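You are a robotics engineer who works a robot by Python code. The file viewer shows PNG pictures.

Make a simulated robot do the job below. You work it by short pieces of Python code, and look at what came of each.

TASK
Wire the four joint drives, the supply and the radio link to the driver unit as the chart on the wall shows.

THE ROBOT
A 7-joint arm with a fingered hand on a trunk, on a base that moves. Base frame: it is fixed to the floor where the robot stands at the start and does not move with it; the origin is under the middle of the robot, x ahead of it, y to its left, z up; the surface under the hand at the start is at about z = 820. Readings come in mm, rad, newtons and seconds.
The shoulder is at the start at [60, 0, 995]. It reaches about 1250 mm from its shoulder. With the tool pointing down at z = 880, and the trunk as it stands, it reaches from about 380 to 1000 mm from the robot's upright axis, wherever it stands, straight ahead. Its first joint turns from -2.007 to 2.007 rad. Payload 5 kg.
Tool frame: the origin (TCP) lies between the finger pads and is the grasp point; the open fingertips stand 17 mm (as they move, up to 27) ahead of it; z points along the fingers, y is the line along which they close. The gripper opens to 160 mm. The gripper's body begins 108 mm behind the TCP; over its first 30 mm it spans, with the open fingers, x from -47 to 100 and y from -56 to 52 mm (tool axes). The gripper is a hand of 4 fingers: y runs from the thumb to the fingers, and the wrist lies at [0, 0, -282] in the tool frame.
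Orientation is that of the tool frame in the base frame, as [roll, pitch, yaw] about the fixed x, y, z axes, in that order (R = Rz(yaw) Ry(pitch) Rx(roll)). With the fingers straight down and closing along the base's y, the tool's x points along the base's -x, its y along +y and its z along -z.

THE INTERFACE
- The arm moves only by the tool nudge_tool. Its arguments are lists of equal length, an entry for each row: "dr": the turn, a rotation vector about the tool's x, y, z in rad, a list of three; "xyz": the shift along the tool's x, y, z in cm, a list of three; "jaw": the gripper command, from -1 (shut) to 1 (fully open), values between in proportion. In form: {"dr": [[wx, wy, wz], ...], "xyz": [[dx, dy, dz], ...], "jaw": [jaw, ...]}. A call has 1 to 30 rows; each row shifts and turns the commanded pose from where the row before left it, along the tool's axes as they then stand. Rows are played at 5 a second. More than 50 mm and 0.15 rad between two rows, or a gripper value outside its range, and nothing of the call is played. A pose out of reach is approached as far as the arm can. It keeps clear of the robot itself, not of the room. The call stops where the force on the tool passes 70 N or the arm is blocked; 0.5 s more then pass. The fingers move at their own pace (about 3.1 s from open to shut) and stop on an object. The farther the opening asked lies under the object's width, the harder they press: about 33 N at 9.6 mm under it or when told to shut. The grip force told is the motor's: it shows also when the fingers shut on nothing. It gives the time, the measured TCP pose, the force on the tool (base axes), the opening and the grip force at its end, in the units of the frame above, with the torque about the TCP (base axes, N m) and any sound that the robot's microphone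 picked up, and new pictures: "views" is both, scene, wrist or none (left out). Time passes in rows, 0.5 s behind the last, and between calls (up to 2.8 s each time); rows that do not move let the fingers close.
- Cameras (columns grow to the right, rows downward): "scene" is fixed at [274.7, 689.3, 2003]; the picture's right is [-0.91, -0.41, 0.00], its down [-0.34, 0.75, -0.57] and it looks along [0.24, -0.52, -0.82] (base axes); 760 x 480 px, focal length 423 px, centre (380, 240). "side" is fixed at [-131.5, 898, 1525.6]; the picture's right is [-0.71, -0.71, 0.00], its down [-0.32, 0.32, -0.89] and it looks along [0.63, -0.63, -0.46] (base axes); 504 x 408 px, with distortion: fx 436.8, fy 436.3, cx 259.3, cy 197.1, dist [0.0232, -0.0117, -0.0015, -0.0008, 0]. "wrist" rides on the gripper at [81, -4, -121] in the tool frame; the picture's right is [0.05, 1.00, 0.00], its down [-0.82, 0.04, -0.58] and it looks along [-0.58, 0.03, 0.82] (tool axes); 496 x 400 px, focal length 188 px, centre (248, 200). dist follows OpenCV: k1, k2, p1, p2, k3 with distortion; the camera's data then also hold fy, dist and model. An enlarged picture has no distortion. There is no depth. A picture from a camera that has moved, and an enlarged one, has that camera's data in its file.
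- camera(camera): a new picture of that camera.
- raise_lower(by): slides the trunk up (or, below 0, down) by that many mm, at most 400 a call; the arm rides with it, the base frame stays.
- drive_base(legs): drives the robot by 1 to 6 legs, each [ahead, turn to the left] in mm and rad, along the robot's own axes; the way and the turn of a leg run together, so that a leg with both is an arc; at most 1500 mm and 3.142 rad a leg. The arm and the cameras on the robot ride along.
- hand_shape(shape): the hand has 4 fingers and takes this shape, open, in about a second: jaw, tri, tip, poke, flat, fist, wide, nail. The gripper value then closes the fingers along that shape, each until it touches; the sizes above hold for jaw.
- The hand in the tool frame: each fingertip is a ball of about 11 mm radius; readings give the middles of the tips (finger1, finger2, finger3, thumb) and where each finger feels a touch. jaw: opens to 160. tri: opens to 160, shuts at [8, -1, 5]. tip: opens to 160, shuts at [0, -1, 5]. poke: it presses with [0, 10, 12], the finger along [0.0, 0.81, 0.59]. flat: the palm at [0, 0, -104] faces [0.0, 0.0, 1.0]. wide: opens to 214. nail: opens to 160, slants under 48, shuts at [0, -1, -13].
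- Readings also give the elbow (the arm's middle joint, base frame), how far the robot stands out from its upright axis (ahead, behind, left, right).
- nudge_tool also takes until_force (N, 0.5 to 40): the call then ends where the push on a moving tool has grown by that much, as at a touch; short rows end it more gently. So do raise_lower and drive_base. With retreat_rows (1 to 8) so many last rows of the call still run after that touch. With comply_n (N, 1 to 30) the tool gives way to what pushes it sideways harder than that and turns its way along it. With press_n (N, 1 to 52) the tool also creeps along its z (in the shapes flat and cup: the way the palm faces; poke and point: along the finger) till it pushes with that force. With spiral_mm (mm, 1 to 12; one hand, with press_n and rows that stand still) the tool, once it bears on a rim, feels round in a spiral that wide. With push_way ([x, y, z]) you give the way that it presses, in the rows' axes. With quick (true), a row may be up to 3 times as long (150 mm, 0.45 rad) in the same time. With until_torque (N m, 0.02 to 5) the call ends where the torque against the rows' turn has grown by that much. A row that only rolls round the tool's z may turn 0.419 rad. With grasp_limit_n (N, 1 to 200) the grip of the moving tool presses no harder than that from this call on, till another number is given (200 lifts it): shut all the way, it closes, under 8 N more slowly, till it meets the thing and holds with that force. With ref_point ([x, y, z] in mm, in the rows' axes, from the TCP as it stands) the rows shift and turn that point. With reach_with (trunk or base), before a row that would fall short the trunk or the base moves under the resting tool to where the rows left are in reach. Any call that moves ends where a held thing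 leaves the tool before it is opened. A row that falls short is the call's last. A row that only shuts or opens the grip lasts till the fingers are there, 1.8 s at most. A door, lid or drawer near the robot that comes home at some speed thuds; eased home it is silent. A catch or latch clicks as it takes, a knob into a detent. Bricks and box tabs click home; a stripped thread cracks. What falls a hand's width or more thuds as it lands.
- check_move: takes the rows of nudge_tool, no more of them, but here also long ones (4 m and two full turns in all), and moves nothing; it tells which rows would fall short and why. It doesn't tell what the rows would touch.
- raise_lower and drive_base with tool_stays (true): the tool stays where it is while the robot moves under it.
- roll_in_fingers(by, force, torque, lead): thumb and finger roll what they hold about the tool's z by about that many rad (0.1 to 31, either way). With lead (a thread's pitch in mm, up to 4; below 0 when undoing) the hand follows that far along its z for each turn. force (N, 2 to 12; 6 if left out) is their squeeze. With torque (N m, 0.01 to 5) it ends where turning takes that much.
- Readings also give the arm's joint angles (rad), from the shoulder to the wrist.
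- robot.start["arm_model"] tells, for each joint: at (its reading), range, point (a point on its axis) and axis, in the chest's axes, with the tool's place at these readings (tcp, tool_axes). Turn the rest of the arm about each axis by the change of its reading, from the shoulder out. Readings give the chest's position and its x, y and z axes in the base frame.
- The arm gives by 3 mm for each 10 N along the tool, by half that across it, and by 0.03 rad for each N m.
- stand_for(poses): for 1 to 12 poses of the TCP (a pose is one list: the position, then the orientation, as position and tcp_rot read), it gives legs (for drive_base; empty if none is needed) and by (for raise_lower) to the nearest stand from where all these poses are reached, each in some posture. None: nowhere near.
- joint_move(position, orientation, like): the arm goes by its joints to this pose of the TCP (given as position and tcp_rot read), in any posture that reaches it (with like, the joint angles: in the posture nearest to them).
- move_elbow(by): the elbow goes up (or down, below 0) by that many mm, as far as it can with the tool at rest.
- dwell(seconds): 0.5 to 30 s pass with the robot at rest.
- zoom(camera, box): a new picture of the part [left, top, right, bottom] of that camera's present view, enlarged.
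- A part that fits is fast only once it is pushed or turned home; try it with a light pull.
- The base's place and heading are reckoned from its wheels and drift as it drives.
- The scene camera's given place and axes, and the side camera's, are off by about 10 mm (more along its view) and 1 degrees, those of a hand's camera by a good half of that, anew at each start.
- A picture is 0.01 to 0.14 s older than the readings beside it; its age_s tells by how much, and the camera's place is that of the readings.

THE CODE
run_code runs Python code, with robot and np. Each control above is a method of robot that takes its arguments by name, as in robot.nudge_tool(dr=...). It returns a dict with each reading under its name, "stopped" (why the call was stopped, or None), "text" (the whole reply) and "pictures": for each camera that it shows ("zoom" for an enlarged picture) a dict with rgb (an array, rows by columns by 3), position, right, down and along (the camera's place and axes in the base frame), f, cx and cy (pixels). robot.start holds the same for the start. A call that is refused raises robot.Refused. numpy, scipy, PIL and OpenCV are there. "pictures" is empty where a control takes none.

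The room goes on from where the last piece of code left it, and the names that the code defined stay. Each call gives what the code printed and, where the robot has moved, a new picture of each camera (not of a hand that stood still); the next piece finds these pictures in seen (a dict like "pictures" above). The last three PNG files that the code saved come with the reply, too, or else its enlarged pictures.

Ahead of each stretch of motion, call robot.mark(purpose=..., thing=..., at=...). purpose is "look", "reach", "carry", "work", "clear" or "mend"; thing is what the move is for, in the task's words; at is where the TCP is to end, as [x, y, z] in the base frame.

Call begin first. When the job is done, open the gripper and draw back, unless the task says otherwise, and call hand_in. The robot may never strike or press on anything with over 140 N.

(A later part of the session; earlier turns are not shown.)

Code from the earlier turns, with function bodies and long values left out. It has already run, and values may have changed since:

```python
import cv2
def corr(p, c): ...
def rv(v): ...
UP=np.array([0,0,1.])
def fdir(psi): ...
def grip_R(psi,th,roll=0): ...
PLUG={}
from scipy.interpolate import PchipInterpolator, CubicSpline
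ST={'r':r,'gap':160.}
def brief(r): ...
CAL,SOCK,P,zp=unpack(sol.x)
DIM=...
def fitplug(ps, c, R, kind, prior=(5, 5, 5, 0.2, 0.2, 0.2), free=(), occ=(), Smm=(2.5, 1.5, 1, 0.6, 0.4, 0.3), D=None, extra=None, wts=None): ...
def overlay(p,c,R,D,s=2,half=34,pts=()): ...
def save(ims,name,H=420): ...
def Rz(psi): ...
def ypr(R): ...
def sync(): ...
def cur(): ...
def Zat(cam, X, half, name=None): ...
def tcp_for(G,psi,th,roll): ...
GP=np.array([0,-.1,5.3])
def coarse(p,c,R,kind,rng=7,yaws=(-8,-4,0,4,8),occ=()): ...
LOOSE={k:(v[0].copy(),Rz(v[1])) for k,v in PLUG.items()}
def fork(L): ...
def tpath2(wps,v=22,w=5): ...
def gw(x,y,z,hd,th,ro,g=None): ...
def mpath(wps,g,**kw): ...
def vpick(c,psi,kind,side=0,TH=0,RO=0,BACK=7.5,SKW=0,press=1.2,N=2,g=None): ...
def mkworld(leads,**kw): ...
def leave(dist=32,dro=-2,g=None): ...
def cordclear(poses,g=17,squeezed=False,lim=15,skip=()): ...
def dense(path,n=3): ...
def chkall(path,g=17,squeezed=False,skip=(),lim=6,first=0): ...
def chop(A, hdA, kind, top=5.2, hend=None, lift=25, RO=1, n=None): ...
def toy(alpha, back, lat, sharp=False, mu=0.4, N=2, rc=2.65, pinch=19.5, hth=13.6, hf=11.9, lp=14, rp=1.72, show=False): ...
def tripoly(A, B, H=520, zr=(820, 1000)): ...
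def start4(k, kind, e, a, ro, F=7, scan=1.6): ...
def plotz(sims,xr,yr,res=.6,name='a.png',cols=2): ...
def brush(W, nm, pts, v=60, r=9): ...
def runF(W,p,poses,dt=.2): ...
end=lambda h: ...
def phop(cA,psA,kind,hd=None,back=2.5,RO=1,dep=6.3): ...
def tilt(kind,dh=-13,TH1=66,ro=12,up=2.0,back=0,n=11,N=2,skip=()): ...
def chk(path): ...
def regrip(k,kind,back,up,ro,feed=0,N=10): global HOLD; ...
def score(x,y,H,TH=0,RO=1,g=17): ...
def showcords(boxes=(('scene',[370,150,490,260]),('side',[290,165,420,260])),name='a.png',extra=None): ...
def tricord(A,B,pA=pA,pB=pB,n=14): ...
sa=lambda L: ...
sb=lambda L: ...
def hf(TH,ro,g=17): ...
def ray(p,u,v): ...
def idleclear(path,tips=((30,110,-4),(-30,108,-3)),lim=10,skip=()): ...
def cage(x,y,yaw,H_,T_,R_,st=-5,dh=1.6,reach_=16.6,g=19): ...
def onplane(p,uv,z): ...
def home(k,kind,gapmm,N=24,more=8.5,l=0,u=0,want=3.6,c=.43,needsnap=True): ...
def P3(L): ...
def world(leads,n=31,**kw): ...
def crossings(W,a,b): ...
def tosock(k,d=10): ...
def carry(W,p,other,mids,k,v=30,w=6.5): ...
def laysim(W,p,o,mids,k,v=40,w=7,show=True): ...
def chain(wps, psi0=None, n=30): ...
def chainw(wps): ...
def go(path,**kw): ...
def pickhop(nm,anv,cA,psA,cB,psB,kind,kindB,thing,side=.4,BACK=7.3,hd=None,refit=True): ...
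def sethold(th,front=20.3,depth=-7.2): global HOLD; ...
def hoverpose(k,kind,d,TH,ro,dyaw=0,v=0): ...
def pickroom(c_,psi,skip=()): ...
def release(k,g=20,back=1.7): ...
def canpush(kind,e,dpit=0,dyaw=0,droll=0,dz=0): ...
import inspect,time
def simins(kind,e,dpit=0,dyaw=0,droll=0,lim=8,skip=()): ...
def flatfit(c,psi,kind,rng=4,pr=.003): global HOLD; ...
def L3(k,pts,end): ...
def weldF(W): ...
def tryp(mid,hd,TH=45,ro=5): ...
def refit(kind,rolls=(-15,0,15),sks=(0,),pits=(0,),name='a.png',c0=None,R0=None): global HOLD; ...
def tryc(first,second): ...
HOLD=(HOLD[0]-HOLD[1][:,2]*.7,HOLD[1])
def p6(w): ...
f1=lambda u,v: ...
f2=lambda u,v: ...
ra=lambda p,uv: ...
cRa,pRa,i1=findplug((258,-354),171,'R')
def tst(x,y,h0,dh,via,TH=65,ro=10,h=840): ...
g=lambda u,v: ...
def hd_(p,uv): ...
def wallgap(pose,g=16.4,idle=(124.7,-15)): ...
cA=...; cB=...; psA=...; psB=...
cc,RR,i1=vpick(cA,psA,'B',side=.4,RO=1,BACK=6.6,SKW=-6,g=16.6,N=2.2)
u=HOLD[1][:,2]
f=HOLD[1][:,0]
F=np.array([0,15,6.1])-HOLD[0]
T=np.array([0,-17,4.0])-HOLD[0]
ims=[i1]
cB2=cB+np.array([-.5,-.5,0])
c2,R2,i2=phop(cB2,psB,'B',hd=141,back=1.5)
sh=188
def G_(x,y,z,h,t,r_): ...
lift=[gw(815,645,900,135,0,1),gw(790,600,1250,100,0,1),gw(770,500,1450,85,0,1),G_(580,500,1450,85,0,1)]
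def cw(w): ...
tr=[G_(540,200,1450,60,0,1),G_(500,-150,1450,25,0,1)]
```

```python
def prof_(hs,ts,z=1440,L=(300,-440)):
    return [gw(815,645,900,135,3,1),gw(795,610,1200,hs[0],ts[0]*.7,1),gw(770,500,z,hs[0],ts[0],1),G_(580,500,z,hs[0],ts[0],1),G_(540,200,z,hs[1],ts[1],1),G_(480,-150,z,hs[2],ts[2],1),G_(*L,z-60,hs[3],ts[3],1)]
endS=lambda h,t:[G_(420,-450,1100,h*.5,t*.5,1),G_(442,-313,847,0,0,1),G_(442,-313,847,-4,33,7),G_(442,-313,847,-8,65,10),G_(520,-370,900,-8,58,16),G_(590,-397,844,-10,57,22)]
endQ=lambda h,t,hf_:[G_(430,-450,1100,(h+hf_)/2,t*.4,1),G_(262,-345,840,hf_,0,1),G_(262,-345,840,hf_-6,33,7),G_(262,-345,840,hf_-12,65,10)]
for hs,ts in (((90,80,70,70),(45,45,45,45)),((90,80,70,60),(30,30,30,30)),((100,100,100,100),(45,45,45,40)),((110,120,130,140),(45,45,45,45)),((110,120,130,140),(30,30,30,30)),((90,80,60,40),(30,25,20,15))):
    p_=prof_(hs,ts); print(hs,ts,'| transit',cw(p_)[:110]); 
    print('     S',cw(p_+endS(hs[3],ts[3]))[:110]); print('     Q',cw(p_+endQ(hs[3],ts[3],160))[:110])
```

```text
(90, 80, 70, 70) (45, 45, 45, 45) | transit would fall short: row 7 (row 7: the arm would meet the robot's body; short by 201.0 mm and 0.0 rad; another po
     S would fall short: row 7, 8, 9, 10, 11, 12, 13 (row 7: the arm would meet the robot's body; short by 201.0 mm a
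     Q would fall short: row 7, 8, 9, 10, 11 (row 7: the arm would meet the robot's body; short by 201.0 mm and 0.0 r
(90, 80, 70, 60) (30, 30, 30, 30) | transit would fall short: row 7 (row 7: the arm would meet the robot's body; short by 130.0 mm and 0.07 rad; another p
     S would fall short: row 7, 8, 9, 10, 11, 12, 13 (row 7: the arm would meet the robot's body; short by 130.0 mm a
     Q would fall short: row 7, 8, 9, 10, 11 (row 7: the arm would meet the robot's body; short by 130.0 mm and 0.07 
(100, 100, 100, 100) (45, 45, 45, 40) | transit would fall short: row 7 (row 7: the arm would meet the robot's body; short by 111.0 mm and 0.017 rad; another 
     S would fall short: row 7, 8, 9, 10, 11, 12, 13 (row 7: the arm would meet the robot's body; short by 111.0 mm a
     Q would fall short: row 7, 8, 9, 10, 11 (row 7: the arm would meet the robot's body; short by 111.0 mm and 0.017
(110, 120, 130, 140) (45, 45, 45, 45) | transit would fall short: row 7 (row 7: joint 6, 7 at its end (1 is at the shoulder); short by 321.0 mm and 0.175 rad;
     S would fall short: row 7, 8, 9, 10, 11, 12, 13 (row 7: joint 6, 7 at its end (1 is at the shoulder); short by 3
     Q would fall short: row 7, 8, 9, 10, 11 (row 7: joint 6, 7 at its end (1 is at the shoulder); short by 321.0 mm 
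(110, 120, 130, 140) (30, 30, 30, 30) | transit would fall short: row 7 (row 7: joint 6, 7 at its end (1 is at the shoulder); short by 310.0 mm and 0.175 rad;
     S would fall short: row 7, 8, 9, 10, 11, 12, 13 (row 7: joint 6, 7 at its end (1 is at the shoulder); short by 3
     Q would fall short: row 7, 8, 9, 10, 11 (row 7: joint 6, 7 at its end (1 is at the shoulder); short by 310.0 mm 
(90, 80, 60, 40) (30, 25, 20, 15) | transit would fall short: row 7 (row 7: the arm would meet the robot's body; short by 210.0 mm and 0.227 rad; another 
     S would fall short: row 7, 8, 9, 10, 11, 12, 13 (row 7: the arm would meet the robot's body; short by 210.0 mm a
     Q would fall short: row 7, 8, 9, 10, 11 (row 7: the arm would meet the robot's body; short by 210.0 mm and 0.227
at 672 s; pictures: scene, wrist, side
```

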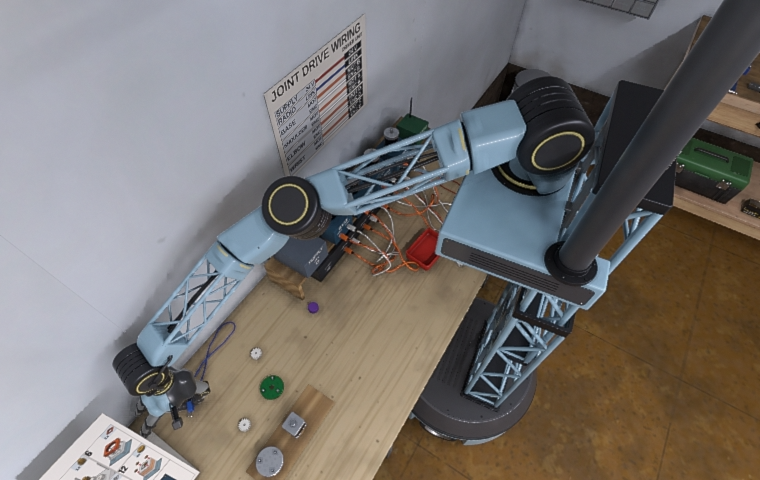

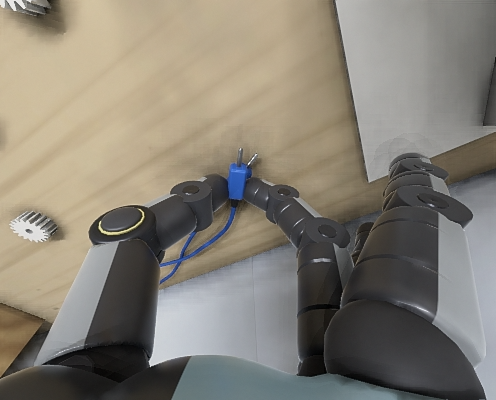

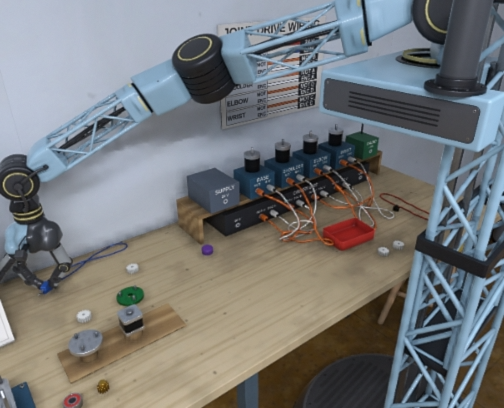

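```python
def smooth(wps,T,win=7):
    # rows of a path through wps (x,y,z,hd,th,ro) lasting T rows, averaged over one swing period
    Wp=np.array(wps,float); d=np.maximum(np.linalg.norm(np.diff(Wp[:,:3],axis=0),axis=1)/42,np.linalg.norm(np.diff(Wp[:,3:],axis=0),axis=1)/7.5)+1e-3; t=np.r_[0,np.cumsum(d)]
    sp=PchipInterpolator(t,Wp); s=np.linspace(0,t[-1],T+1)
    X=sp(s); X=np.vstack([X[:1]]*(win-1)+[X[1:]]+[X[-1:]]*(win-1))
    return np.array([X[i:i+win].mean(0) for i in range(len(X)-win+1)])
def handrows(X,g=0): return [(tcp_for(x[:3],*x[3:6]),grip_R(*x[3:6]),g) for x in X]
def plugrows(path,H=None):
    H=H or HOLD; return [(p+R@H[0],R@H[1]) for p,R,_ in path]
WB=mkworld(['B'],n=31,k=.0075); WB.step(300)
c_,R_=WB.pose('Bb'); c2_,_=WB.pose('Ba'); P_,R_c=cur(); G1=P_+R_c@GP
WB.run('Bb',tpath2([(*c_,106,0),(*(c_+UP*16),112,0),(*(c2_+UP*20),136,0),(*(c2_+UP*13.2+[-2,2,0]),136,0)],v=12))
off=WB.pose('Bb')[0]-(P_+R_c@HOLD[0]); print(off.round(1))
X=smooth([(*G1,141,0,1),(G1[0]-14,G1[1]-6,880,136,3,1),(805,625,1050,120,18,1),(795,590,1300,100,38,1),(780,520,1445,92,45,1)],16)
path=handrows(X); print(len(path),np.linalg.norm(np.diff([p[0] for p in path],axis=0),axis=1).max(), chk(path)); print([wallgap(p[:2],10,(110,-3))[0].min() for p in path[:10]],[wallgap(p[:2],10,(110,-3))[2] for p in path[:22:2]])
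W=fork(WB)
for i,x in enumerate(plugrows(path)+plugrows(path[-1:])*8):
    W.run('Bb',[x]); print(i,x[0].round(),W.pose('Ba')[0].round(),'low',round(W.line('B')[:,2].min()))
print(W.hits)
```

```text
[-2.3  0.5  1. ]
22 39.55102436577526 every row is in reach
[np.float64(9.2), np.float64(10.0), np.float64(10.5), np.float64(10.8), np.float64(11.0), np.float64(11.1), np.float64(11.3), np.float64(10.5), np.float64(9.6), np.float64(8.7)] [np.float64(37.2), np.float64(38.9), np.float64(39.8), np.float64(35.2), np.float64(26.0), np.float64(22.4), np.float64(25.6), np.float64(33.8), np.float64(44.3), np.float64(52.3), np.float64(56.9)]
0 [828. 657. 844.] [830. 657. 827.] low 823
1 [826. 655. 855.] [830. 657. 827.] low 823
2 [823. 653. 872.] [829. 657. 827.] low 823
3 [819. 651. 894.] [829. 658. 827.] low 823
4 [815. 647. 921.] [828. 660. 827.] low 823
5 [811. 643. 955.] [825. 666. 827.] low 823
6 [807. 639. 994.] [813. 679. 827.] low 823
7 [ 804.  634. 1033.] [792. 699. 827.] low 823
8 [ 802.  629. 1073.] [775. 714. 827.] low 825
9 [ 801.  625. 1113.] [773. 716. 828.] low 828
10 [ 800.  620. 1152.] [773. 717. 829.] low 829
11 [ 798.  614. 1192.] [773. 718. 830.] low 831
12 [ 797.  608. 1230.] [773. 720. 832.] low 838
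13 [ 795.  599. 1269.] [776. 723. 833.] low 845
14 [ 793.  589. 1306.] [783. 718. 838.] low 853
15 [ 791.  576. 1343.] [799. 673. 843.] low 864
16 [ 788.  564. 1374.] [811. 561. 853.] low 876
17 [ 786.  553. 1400.] [809. 434. 888.] low 910
18 [ 784.  543. 1420.] [791. 386. 918.] low 939
19 [ 783.  535. 1435.] [772. 444. 918.] low 941
20 [ 781.  529. 1445.] [766. 553. 925.] low 947
21 [ 781.  526. 1450.] [777. 613. 941.] low 963
22 [ 781.  526. 1450.] [795. 575. 934.] low 956
23 [ 781.  526. 1450.] [802. 471. 929.] low 952
24 [ 781.  526. 1450.] [795. 393. 941.] low 963
25 [ 781.  526. 1450.] [779. 402. 939.] low 962
26 [ 781.  526. 1450.] [768. 490. 928.] low 951
27 [ 781.  526. 1450.] [772. 580. 934.] low 956
28 [ 781.  526. 1450.] [787. 596. 937.] low 959
29 [ 781.  526. 1450.] [799. 527. 929.] low 951
{}
at 672 s; pictures: scene, wrist, side
```

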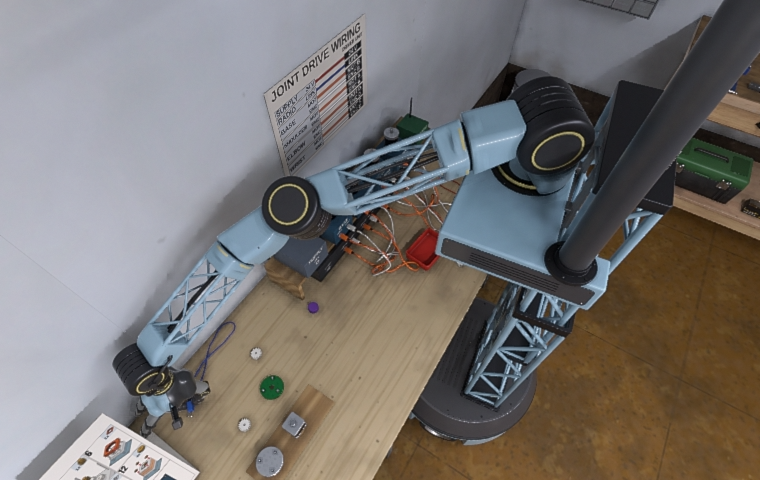

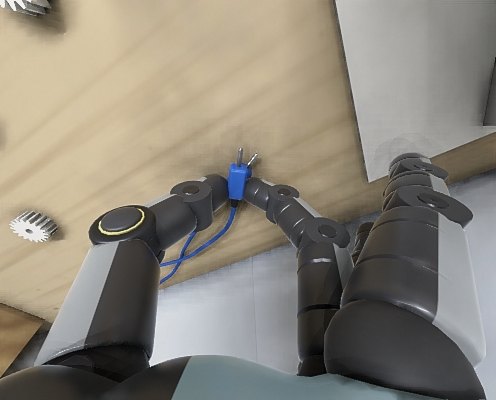

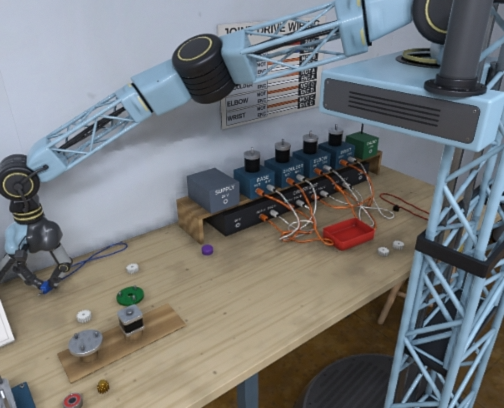

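```python
wps=[gw(G1[0]-14,G1[1]-3,875,137,2,1),gw(803,655,1040,122,16,1),gw(790,690,1285,102,40,1)]
path=mpath(wps,0); print(len(path),chk(path),min(wallgap(p[:2],10,(110,-3))[0].min() for p in path),min(wallgap(p[:2],10,(110,-3))[2] for p in path))
W=fork(WB)
for x in plugrows(path)+plugrows(path[-1:])*3: W.run('Bb',[x])
W.report(['Ba','Bb']); print(W.line('B')[::3].round().tolist())
A=ST['cmd']; path=[(A[0]+UP*3.5,A[1],0)]+path
if 'every' in chk(path):
    robot.mark(purpose='carry',thing='blue lead: lift it clear and take it to the radio link end',at=[442,-313,850])
    r=go(path,grasp_limit_n=10)
    c1,R1=refit('B',rolls=(0,),pits=(0,-10),name=None)
    save([Zat('wrist',c1,36)['rgb'],Zat('side',np.array([790,690,1040.]),260)['rgb'],Zat('scene',np.array([790,680,830.]),110)['rgb']],'a.png',480)
```

```text
13 every row is in reach 12.9 33.5
 Ba [742 759 834] [121  30 108] | Bb [ 790  696 1289] [ 96 -45   4] {}
[[752.0, 742.0, 845.0], [769.0, 711.0, 880.0], [779.0, 686.0, 922.0], [785.0, 663.0, 965.0], [782.0, 633.0, 1004.0], [768.0, 609.0, 1043.0], [772.0, 631.0, 1085.0], [785.0, 647.0, 1130.0], [791.0, 656.0, 1178.0], [793.0, 663.0, 1227.0], [792.0, 680.0, 1273.0]]
14 rows: every row is in reach
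t 675.6 P [ 793.4  686.  1291.2] ang [101.9  40.2   0.9] F [-0.6, -0.1, 0.3] T [-0.01, 0.02, 0.01] gap 6.2 grip 9.9 stop None
    fingertips: [[29.9, 95.4, 4.3], [-0.2, 13.1, 6.3], [-29.9, 94.5, 4.3], [0.3, -15.3, 3.8]]
    touch: [-, [0.3, 7.2, 5.8], -, [-1.2, -6.3, 4.0]]
    joint angles: [-0.021, 1.41, 1.461, 1.466, 1.997, -0.817, -1.993]
    elbow: [737.8, 56.0, 1540.0]
    joints allow a turn about the tool's z of: [5.411, -1.047]
    off aim [1.95 0.41 1.53] [ 0.17  0.09 -0.16]
score 0.57 [ 791.6  696.5 1290.5] [ 98.2 -41.    3. ] th -0.8 skew -3.3   over top: finger -6.0 thumb -4.7 | from front: 19.3 21.1
at 676 s; pictures: scene, wrist, side, a.png
```

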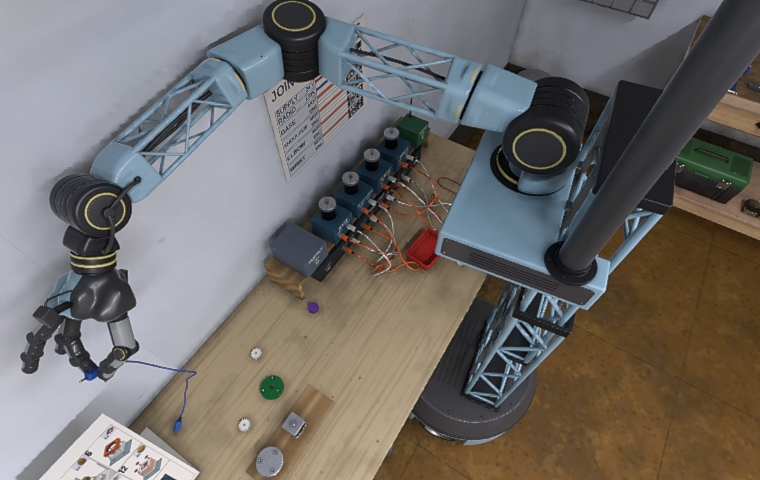

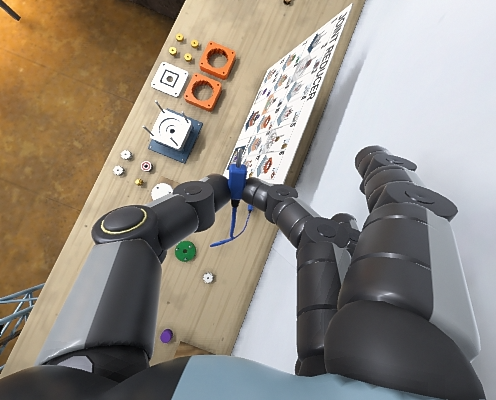

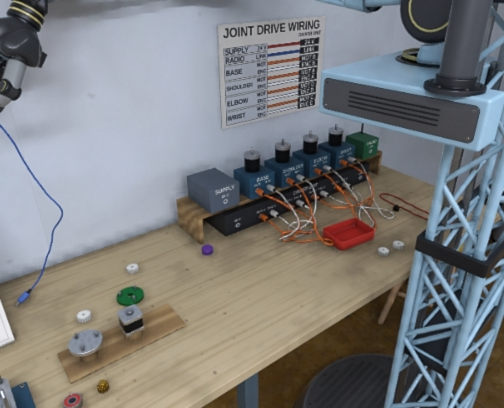

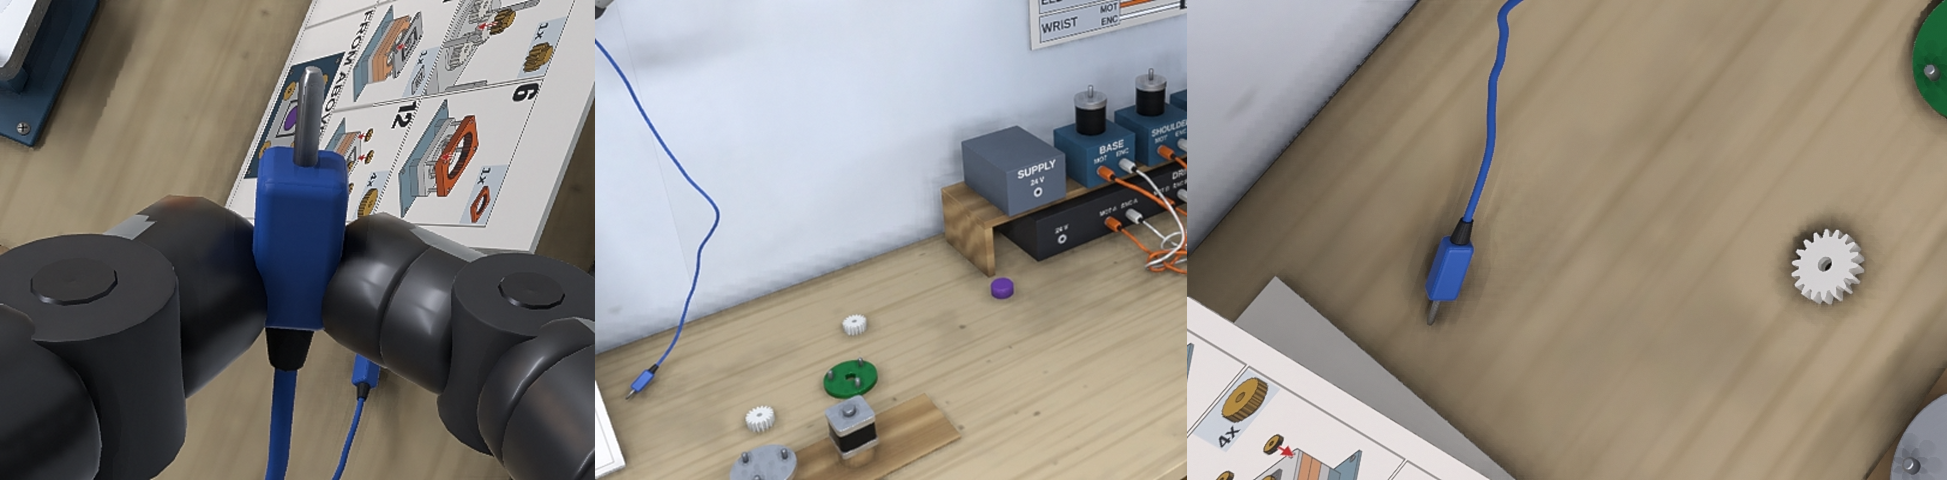

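```python
c=np.array([795,712,836.]); ps=[Zat(cam,c,45) for cam in ('scene','side')]
c0,R0_=coarse(ps[0],c,Rz(100)@rv(np.radians([0,35,0])),'B',rng=20,yaws=(-20,-10,0,10,20))
cc,RR,_=fitplug(ps,c0,R0_,'B',prior=(6,6,6,.3,.3,.2),Smm=(3,2,1.2,.8)); print(cc.round(),ypr(RR).round())
save([overlay(p,cc,RR,DIM['B']) for p in ps],'a.png',300)
tx,ty=np.clip(cc[0]+3,780,810),np.clip(cc[1]+12,695,730)
path=mpath([gw(tx,ty-4,1335,100,43,1),gw(tx,ty,1385,98,45,1),gw(tx,ty,1462,95,45,1)],0,vmax=26); print(len(path),chk(path),min(wallgap(p[:2],10,(100,0))[0].min() for p in path))
if 'every' in chk(path):
    r=go(path,grasp_limit_n=10)
    if not r['stopped']:
        Pb=cur()[0]; r=robot.drive_base(legs=[[-188,0]]); print(r['text']); ST['r']=r; sync(); ST['cmd']=(cur()[0]-np.array([1,0,.8]),ST['cmd'][1])
```

```text
[827. 711. 836.] [ 82.  36. -58.]
9 every row is in reach 21.6
9 rows: every row is in reach
t 678.6 P [ 810.5  716.5 1466.6] ang [94.8 45.   1.1] F [0.2, 0.2, -0.8] T [0.04, 0.0, -0.01] gap 6.2 grip 10.1 stop None
    fingertips: [[29.9, 95.4, 4.3], [-0.2, 13.1, 6.3], [-29.9, 94.5, 4.3], [0.3, -15.3, 3.8]]
    touch: [-, [-0.4, 7.4, 5.2], -, [0.3, -5.1, 3.7]]
    joint angles: [-0.054, 1.251, 1.574, 1.358, 2.079, -0.876, -1.874]
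    elbow: [718.8, 70.3, 1620.1]
    joints allow a turn about the tool's z of: [5.236, -1.222]
    off aim [ 1.13 -1.46  1.68] [ 0.15 -0.09 -0.08]
t: 680.9
position: [617.9, 716.4, 1466.7]
tcp_rot: [3.115, -0.785, 1.673]
force: [-0.1, 0.1, -0.6]
ft_torque: [0.03, 0.04, 0.01]
finger_gap: 6.1
finger_force: 10.5
shape: tip
fingertips: [[29.9, 95.4, 4.3], [-0.2, 13.1, 6.3], [-29.9, 94.5, 4.3], [0.3, -15.3, 3.8]]
touch: [-, [-0.2, 6.6, 5.1], -, [0.1, -6.5, 3.0]]
joint angles: [-0.054, 1.251, 1.574, 1.358, 2.079, -0.876, -1.874]
elbow: [521.6, 71.2, 1623.0]
trunk travel left (down, up): [-819.0, 171.0]
robot x, y, heading: [-7.2, 0.2, -0.006]
stands out: [736.0, 310.0, 764.0, 350.0]
chest position: [-6.2, -0.2, 1463.1]
chest axes: [[1.0, 0.0004, -0.0005], [-0.0004, 1.0, -0.0003], [0.0005, 0.0003, 1.0]]
at 681 s; pictures: scene, wrist, side, a.png
```

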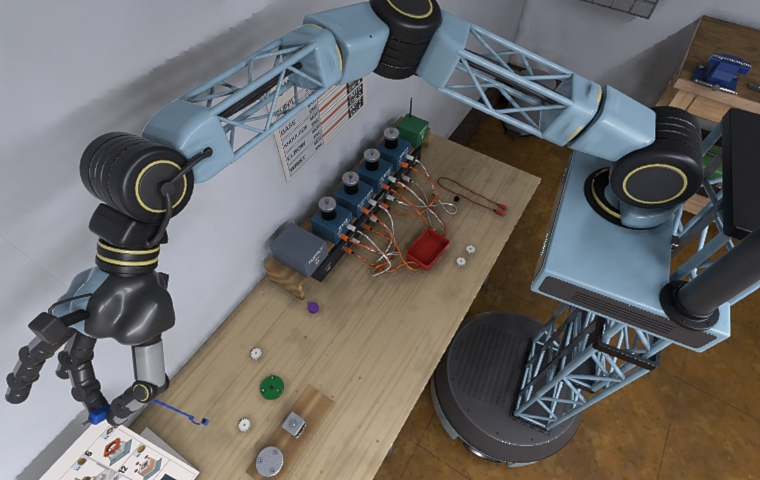

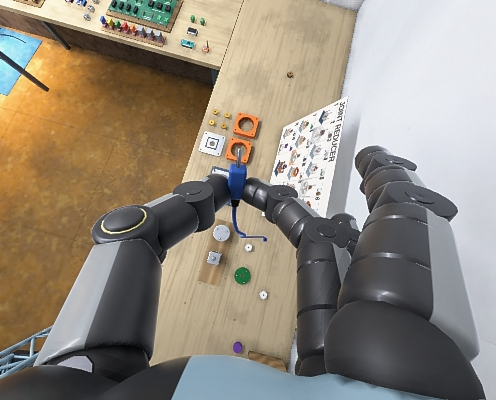

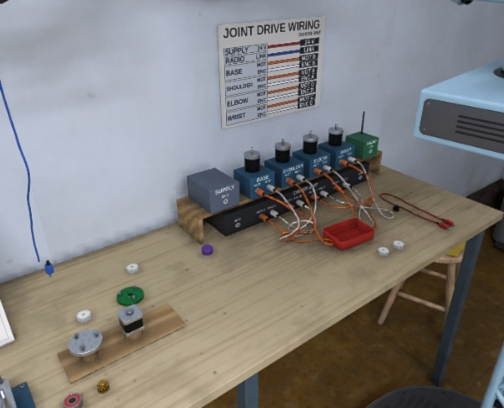

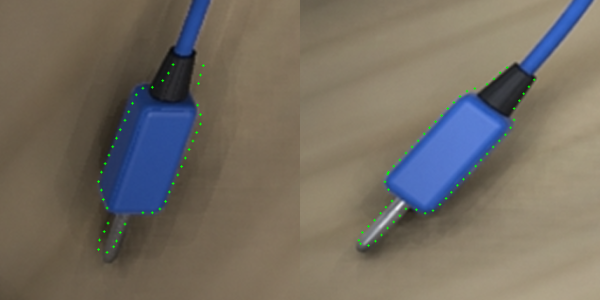

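```python
def blob(cam,X,rad,col):
    p=Zat(cam,np.array(X,float),rad); I=p['rgb'].astype(int)
    m=((I[...,2]-I[...,0]>55)&(I[...,2]-I[...,1]>35)) if col=='B' else ((I[...,0]-I[...,1]>70)&(I[...,0]-I[...,2]>70)&(I[...,1]<70))
    d=cv2.distanceTransform(m.astype(np.uint8),cv2.DIST_L2,5); v,u=np.nonzero(d>.75*d.max()); return p,(u.mean(),v.mean())
def tri2(a,b):
    (p,uv),(q,st)=a,b; d1,d2=ray(p,*uv),ray(q,*st); t=np.linalg.lstsq(np.stack([d1,-d2],1),q['position']-p['position'],rcond=None)[0]
    X1,X2=p['position']+t[0]*d1,q['position']+t[1]*d2; return (X1+X2)/2,np.linalg.norm(X1-X2)
a_,b_=blob('scene',(690,670,940),70,'B'),blob('side',(690,670,940),70,'B'); print(tri2(a_,b_),a_[0]['age_s'],b_[0]['age_s'])
save([a_[0]['rgb'],b_[0]['rgb']],'a.png',300)
def prof_(hs,ts,z=1460,L=(300,-440),zl=1400):
    return [gw(610,500,z,hs[0],ts[0],1),gw(560,200,z,hs[1],ts[1],1),gw(500,-150,z,hs[2],ts[2],1),gw(*L,zl,hs[3],ts[3],1)]
for L in ((300,-440),(380,-460),(450,-470)):
  for hs,ts in (((80,50,10,-30),(35,15,5,5)),((80,40,-20,-70),(35,15,10,20)),((70,20,-50,-110),(30,10,15,30)),((85,70,50,40),(40,30,20,15)),((60,0,-80,-150),(25,5,15,35))):
    print(L,hs,ts,cw(prof_(hs,ts,L=L))[:120])
```

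```text
(array([703.1568, 702.0193, 921.5009]), np.float64(2.111895042021169)) 0.07 0.07
(300, -440) (80, 50, 10, -30) (35, 15, 5, 5) would fall short: row 4 (row 4: the arm would meet the robot's body; short by 111.0 mm and 0.209 rad; another posture of
(300, -440) (80, 40, -20, -70) (35, 15, 10, 20) would fall short: row 4 (row 4: the arm would meet the robot's body; short by 110.0 mm and 0.279 rad; another posture of
(300, -440) (70, 20, -50, -110) (30, 10, 15, 30) would fall short: row 4 (row 4: the arm would meet the robot's body; short by 68.0 mm and 0.209 rad; another posture of 
(300, -440) (85, 70, 50, 40) (40, 30, 20, 15) would fall short: row 4 (row 4: the arm would meet the robot's body; short by 106.0 mm and 0.07 rad; another posture of 
(300, -440) (60, 0, -80, -150) (25, 5, 15, 35) every row is in reach
(380, -460) (80, 50, 10, -30) (35, 15, 5, 5) would fall short: row 4 (row 4: the arm would meet the robot's body; short by 21.0 mm and 0.035 rad; another posture of 
(380, -460) (80, 40, -20, -70) (35, 15, 10, 20) would fall short: row 4 (row 4: the arm would meet the robot's body; short by 32.0 mm and 0.087 rad; another posture of 
(380, -460) (70, 20, -50, -110) (30, 10, 15, 30) every row is in reach
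(380, -460) (85, 70, 50, 40) (40, 30, 20, 15) would fall short: row 4 (row 4: the arm would meet the robot's body; short by 20.0 mm and 0.017 rad; another posture of 
(380, -460) (60, 0, -80, -150) (25, 5, 15, 35) every row is in reach
(450, -470) (80, 50, 10, -30) (35, 15, 5, 5) every row is in reach
(450, -470) (80, 40, -20, -70) (35, 15, 10, 20) every row is in reach
(450, -470) (70, 20, -50, -110) (30, 10, 15, 30) every row is in reach
(450, -470) (85, 70, 50, 40) (40, 30, 20, 15) every row is in reach
(450, -470) (60, 0, -80, -150) (25, 5, 15, 35) every row is in reach
at 686 s; pictures: scene, wrist, side, a.png
```

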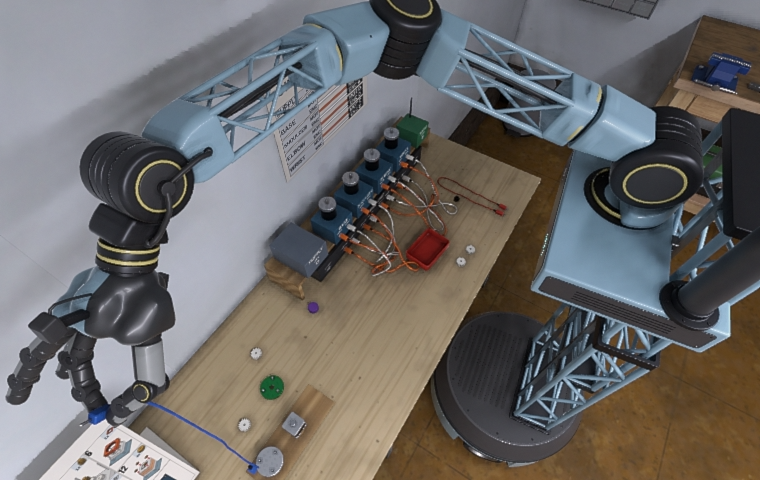

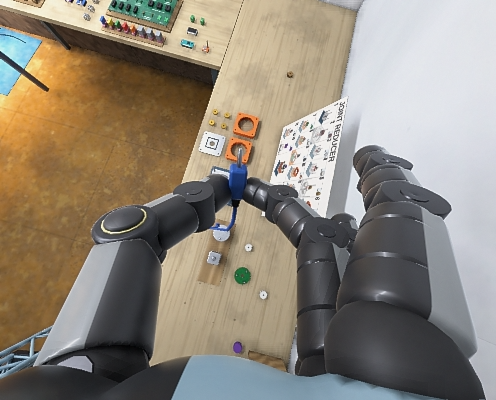

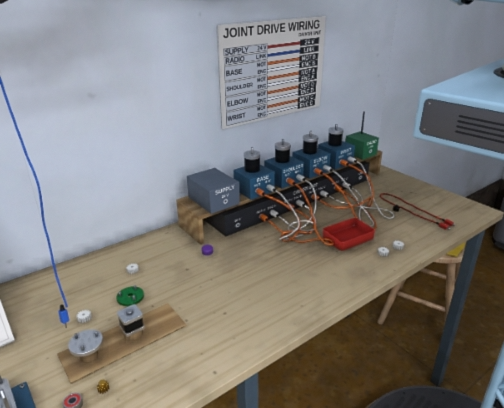

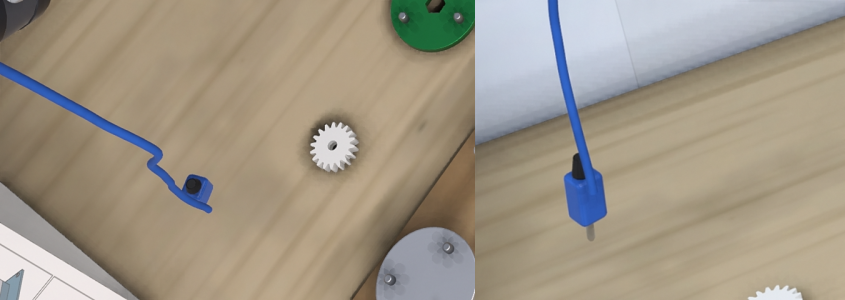

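```python
WR=mkworld(['B','R'],n=31,k=.0075); print(PLUG['Ra'],PLUG['Rb'],WR.line('R')[::3].round().tolist())
WR.step(100); c_,R_=WR.pose('Ra'); WR.run('Ra',tpath2([(*c_,171,0),(*cRa[:2],826.8,167,0)],v=4)); WR.free('Ra')
Lx,Ly=335,-450
def hang(W,G,h,t):
    W=fork(W); p=plugrows(handrows([np.array([*G,h,t,1.])]))[0]; b=p[0]-p[1][:,0]*17
    pts=np.array([b-[0,0,495]+fdir(h)*-20,b-[0,0,250]+fdir(h)*-20,b-[0,0,40]+fdir(h)*-20,b])
    W.put('B',Rz(h)@rv(np.array([0,np.pi/2,0])),pts,p[1]); W.d.qvel[:]=0; W.fix('Bb',*p)
    for i in range(60): W.step(20); W.d.qvel[:]*=.7
    return W
WH=hang(WR,(Lx,Ly,1400),-150,35); WH.report(['Ba','Bb'])
def laywps(kind):
    return {'U':[gw(Lx,Ly,1345,-152,33,1),gw(Lx+45,Ly+3,1280,-160,28,1),gw(460,-440,1120,-175,15,1),gw(470,-400,990,-188,5,1),gw(370,-362,905,-193,0,1),gw(268,-346,865,-193,0,1)],
            'short':[gw(Lx,Ly,1345,-152,33,1),gw(Lx+40,Ly+3,1280,-160,28,1),gw(415,-430,1120,-175,15,1),gw(370,-385,970,-188,3,1),gw(268,-346,865,-193,0,1)]}[kind]
def mp0(wps,start,**kw):
    keep=(ST['P'],ST['R']); ST['P'],ST['R']=start[0],grip_R(*start[1:4])
    try: return mpath(wps,0,psi0=start[1],**kw)
    finally: ST['P'],ST['R']=keep
sims=[]; t0=time.time()
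for kind in ('U','short'):
    W=fork(WH); w=laywps(kind); s0=gw(Lx,Ly,1400,-150,35,1)
    for x in plugrows(mp0(w[:1],s0,vmax=10)+mp0(w[1:],w[0])): W.run('Bb',[x])
    W.step(200); W.report(['Ba','Ra','Rb'],kind); sims.append((fork(W),kind))
    W.run('Bb',tpath2([(*W.pose('Bb')[0],-193,0),(262,-345,840,-193,0),(264,-345,860,-203,0),(340,-390,930,-150,0),(460,-430,940,-80,0)]+[(*q[:3],q[3],0) for q in tosock('dLK')],v=40,w=7.5)); W.step(300); W.report(['Ba','Ra','Rb'],kind+' in'); sims.append((W,kind+' dLK'))
plotz(sims,(150,680),(-620,-200),res=.8,cols=4); print(time.time()-t0)
```

```text
(array([ 258.3834, -354.4807,  826.7003]), np.float64(171.4474628599111)) (array([ 263.7025, -315.0257,  826.7003]), np.float64(171.20422289075472)) [[281.0, -358.0, 827.0], [330.0, -365.0, 824.0], [379.0, -373.0, 822.0], [428.0, -383.0, 823.0], [476.0, -392.0, 822.0], [516.0, -373.0, 822.0], [483.0, -344.0, 822.0], [434.0, -339.0, 823.0], [384.0, -333.0, 822.0], [335.0, -326.0, 824.0], [286.0, -319.0, 827.0]]
 Ba [ 361 -430  887] [-154   89  176] | Bb [ 329 -452 1403] [-153  -38    3] {}
U Ba [ 286 -357  827] [177   0   0] | Ra [ 261 -345  827] [174   0   0] | Rb [ 264 -315  827] [171   0   0] {}
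U in Ba [ 408 -425  827] [-149    0    0] | Ra [ 263 -346  827] [176   0   0] | Rb [ 261 -316  827] [166   0   0] {'gearK': 0.011}
short Ba [ 328 -436  829] [-111    0   62] | Ra [ 262 -345  827] [167   0   0] | Rb [ 264 -315  827] [171   0   0] {}
short in Ba [ 361 -421  827] [-134    0    0] | Ra [ 261 -345  827] [167   0   0] | Rb [ 264 -315  827] [171   0   0] {'gearK': 0.029}
45.70389747619629
at 686 s; pictures: none, as the robot has not moved
```

```python
plotz(sims,(150,680),(-620,-200),res=.9,cols=4,name='lay.png')
```

```text
at 686 s; pictures: lay.png
```

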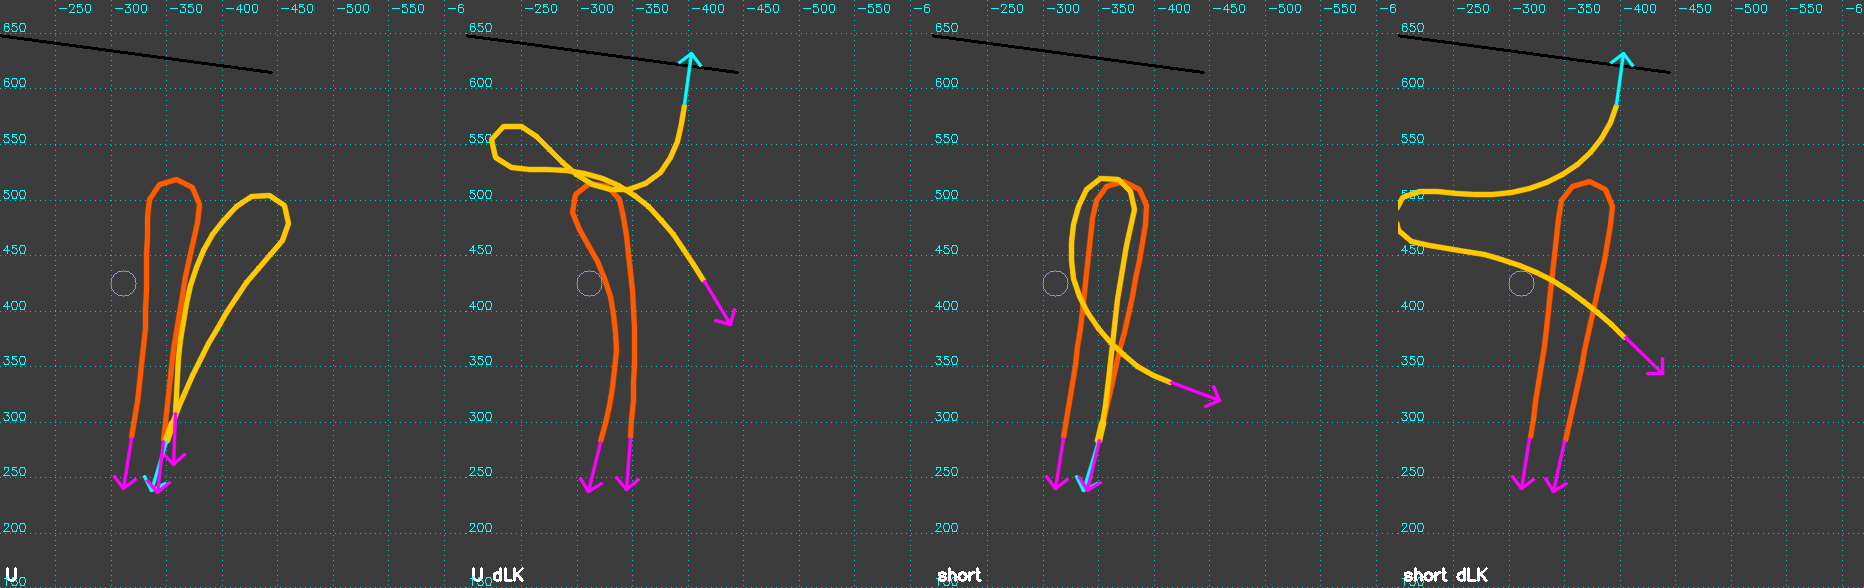

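```python
for h in (-20,0,15):
    print(h,robot.stand_for(poses=[p6(gw(262,-345,840,h,65,10)),p6(gw(262,-345,840,h+8,0,1))])['text'].replace('\n',' '))
def chainP(sh,L=(440,-455),hA=8):
    G=lambda x,y,z,h,t,r_: gw(x+sh,y,z,h,t,r_)
    a=[G(610,500,1490,80,35,1),G(560,200,1490,50,20,1),G(500,-150,1460,15,10,1),G(*L,1360,-8,10,1),G(L[0]-110,L[1]+10,1100,-8,5,1),G(L[0]-100,L[1]+20,920,-8,0,1),G(*L,840,-8,0,1),G(*L,840,-14,33,7),G(*L,840,-20,65,10),G(590,-397,844,-10,57,22)]
    b=[G(520,-420,900,-8,30,10),G(*L,833,-8,0,1),G(262,-345,840,hA,0,1),G(262,-345,840,hA-6,33,7),G(262,-345,840,hA-12,65,10),G(420,-400,930,-8,56,18),G(585,-437,940,-10,54,22)]
    return cw(a),cw(a+b)
for sh in (0,80,150,220): print(sh,*chainP(sh),sep='\n    ')
pS0=corr(robot.camera(camera='scene')['pictures']['scene'],CAL['scene'])
z=robot.zoom(camera='scene',box=[560,0,760,300])['pictures']['zoom']; save([z['rgb']],'a.png',600)
print('shelf foot',onplane(pS0,(690,215),0).round(),onplane(pS0,(755,240),0).round())
```

```text
-20 legs: [] by: 0.0
0 legs: [] by: 0.0
15 legs: [] by: 0.0
0
    would fall short: row 9 (row 9: the arm would meet the robot's body; short by 3.0 mm and 0.489 rad; another posture of the arm reaches the last pose; with reach
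    would fall short: row 9 (row 9: the arm would meet the robot's body; short by 3.0 mm and 0.489 rad; another posture of the arm reaches the last pose; with reach
80
    would fall short: row 9 (row 9: the arm would meet the robot's body; short by 2.0 mm and 0.279 rad; another posture of the arm reaches the last pose; with reach
    would fall short: row 9 (row 9: the arm would meet the robot's body; short by 2.0 mm and 0.279 rad; another posture of the arm reaches the last pose; with reach
150
    every row is in reach
    every row is in reach
220
    every row is in reach
    would fall short: row 11, 12, 13, 17 (row 11: joint 5, 7 at its end (1 is at the shoulder); short by 93.0 mm and 0.524 rad; another posture of the arm reaches t
shelf foot [ -780. -1489.     0.] [-1128. -1450.    -0.]
at 689 s; pictures: scene, wrist, side, a.png
```

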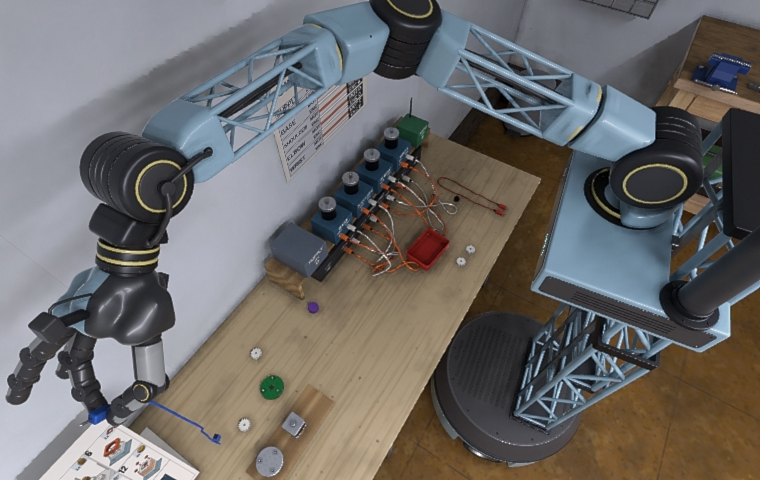

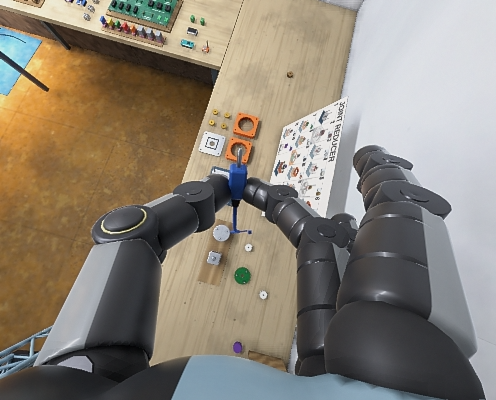

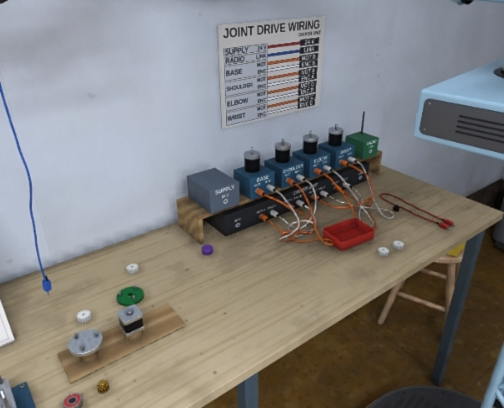

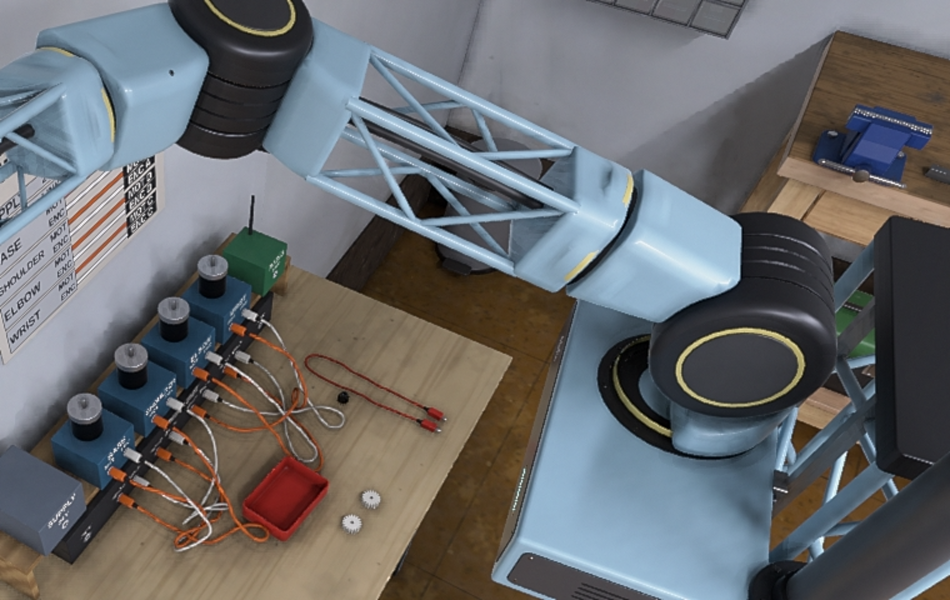

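```python
robot.mark(purpose='carry',thing='blue lead: take it to the radio link end',at=[440,-455,850])
r=robot.move_elbow(by=220); ST['r']=r; sync(); brief(r); print(cur()[0]-ST['cmd'][0])
print(*chainP(0),sep='\n')
```

```text
t 691.1 P [ 618.1  716.7 1467.6] ang [95. 45.  1.] F [1.0, 0.8, 0.1] T [-0.04, -0.04, 0.02] gap 6.1 grip 9.8 stop None
    fingertips: [[30.4, 94.4, 5.2], [-0.2, 13.1, 6.3], [-29.9, 94.5, 4.3], [0.0, -14.3, 4.0]]
    touch: [-, [0.0, 7.5, 5.3], -, [0.0, -6.4, 4.2]]
    joint angles: [-0.147, 0.923, 1.075, 1.358, 2.817, -0.637, -2.285]
    elbow: [451.3, 97.1, 1750.4]
    out of reach, approached as far as the arm can: row 1
[0.7471 0.1837 1.0152]
would fall short: row 9 (row 9: the arm would meet the robot's body; short by 2.0 mm and 0.401 rad; another posture of the arm reaches the last pose; with reach
would fall short: row 9 (row 9: the arm would meet the robot's body; short by 2.0 mm and 0.401 rad; another posture of the arm reaches the last pose; with reach
at 691 s; pictures: scene, wrist, side
```

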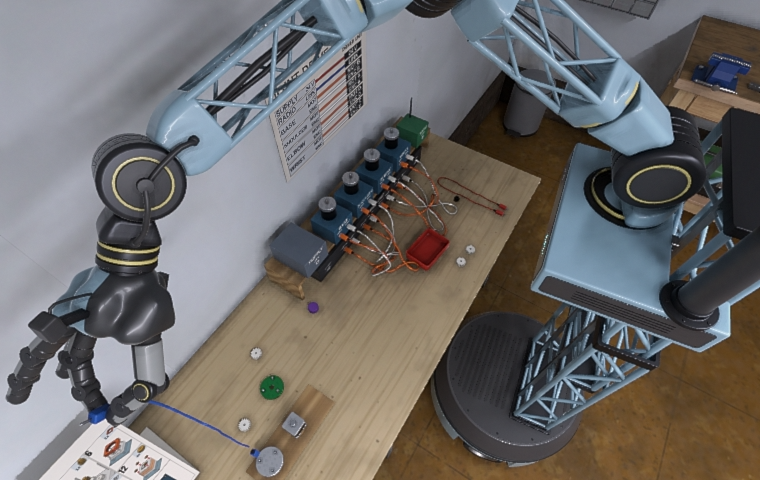

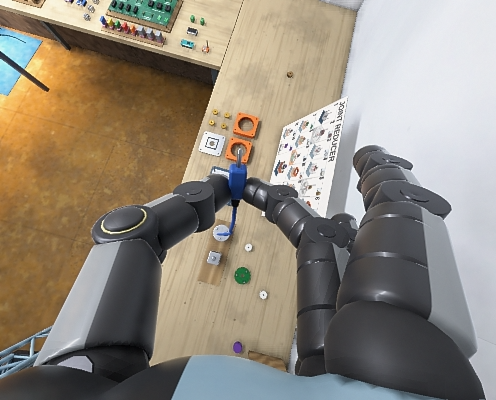

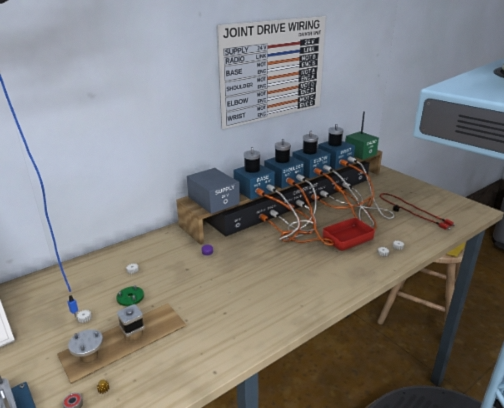

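```python
sims=[]; t0=time.time()
def laytest(L,hd,mid,tag):
    W=hang(WR,(*L,1400),hd,25); s0=gw(*L,1400,hd,25,1); w=[gw(*L,1345,hd,25,1)]+mid; h0=W.pose('Ba')[0].round(); tr=[]
    for x in plugrows(mp0(w[:1],s0,vmax=10)+mp0(w[1:],w[0])): W.run('Bb',[x]); tr.append(W.pose('Ba')[0][:2].round().astype(int).tolist())
    W.step(200); print('hang',h0,tr[::2]); W.report(['Ba'],tag); sims.append((fork(W),tag)); return W
laytest((430,-465),-8,[gw(425,-460,1200,-8,18,1),gw(425,-445,1000,-8,6,1),gw(430,-430,880,-8,0,1)],'down')
laytest((450,-465),-8,[gw(400,-455,1250,-8,18,1),gw(360,-435,1050,-8,6,1),gw(430,-425,880,-8,0,1)],'back')
laytest((430,-465),5,[gw(425,-455,1200,5,18,1),gw(425,-430,1000,0,6,1),gw(440,-420,880,-8,0,1)],'h5')
laytest((430,-465),-20,[gw(425,-460,1200,-20,18,1),gw(425,-445,1000,-15,6,1),gw(440,-420,880,-8,0,1)],'h-20')
plotz(sims,(110,680),(-620,-200),res=.9,cols=4,name='lay2.png'); print(time.time()-t0)
```

```text
hang [ 392. -464.  891.] [[392, -464], [393, -464], [392, -464], [391, -464], [389, -465], [375, -461], [365, -462], [366, -461], [385, -479], [393, -482], [399, -475]]
down Ba [ 402 -472  827] [-44   0   0] {}
hang [ 412. -464.  891.] [[412, -464], [413, -464], [412, -464], [411, -464], [409, -465], [393, -462], [385, -466], [385, -464], [390, -462], [395, -467], [398, -465]]
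back Ba [ 403 -459  827] [-13   0   0] {}
hang [ 393. -473.  891.] [[393, -473], [394, -473], [393, -473], [392, -473], [390, -474], [375, -473], [365, -475], [366, -474], [382, -491], [387, -487], [395, -480]]
h5 Ba [ 396 -479  827] [-49   0   0] {}
hang [ 393. -456.  891.] [[393, -456], [394, -457], [393, -456], [392, -456], [390, -456], [377, -449], [367, -449], [368, -448], [384, -462], [398, -468], [400, -464]]
h-20 Ba [ 406 -460  827] [-41   0   0] {}
58.64988613128662
at 691 s; pictures: lay2.png
```

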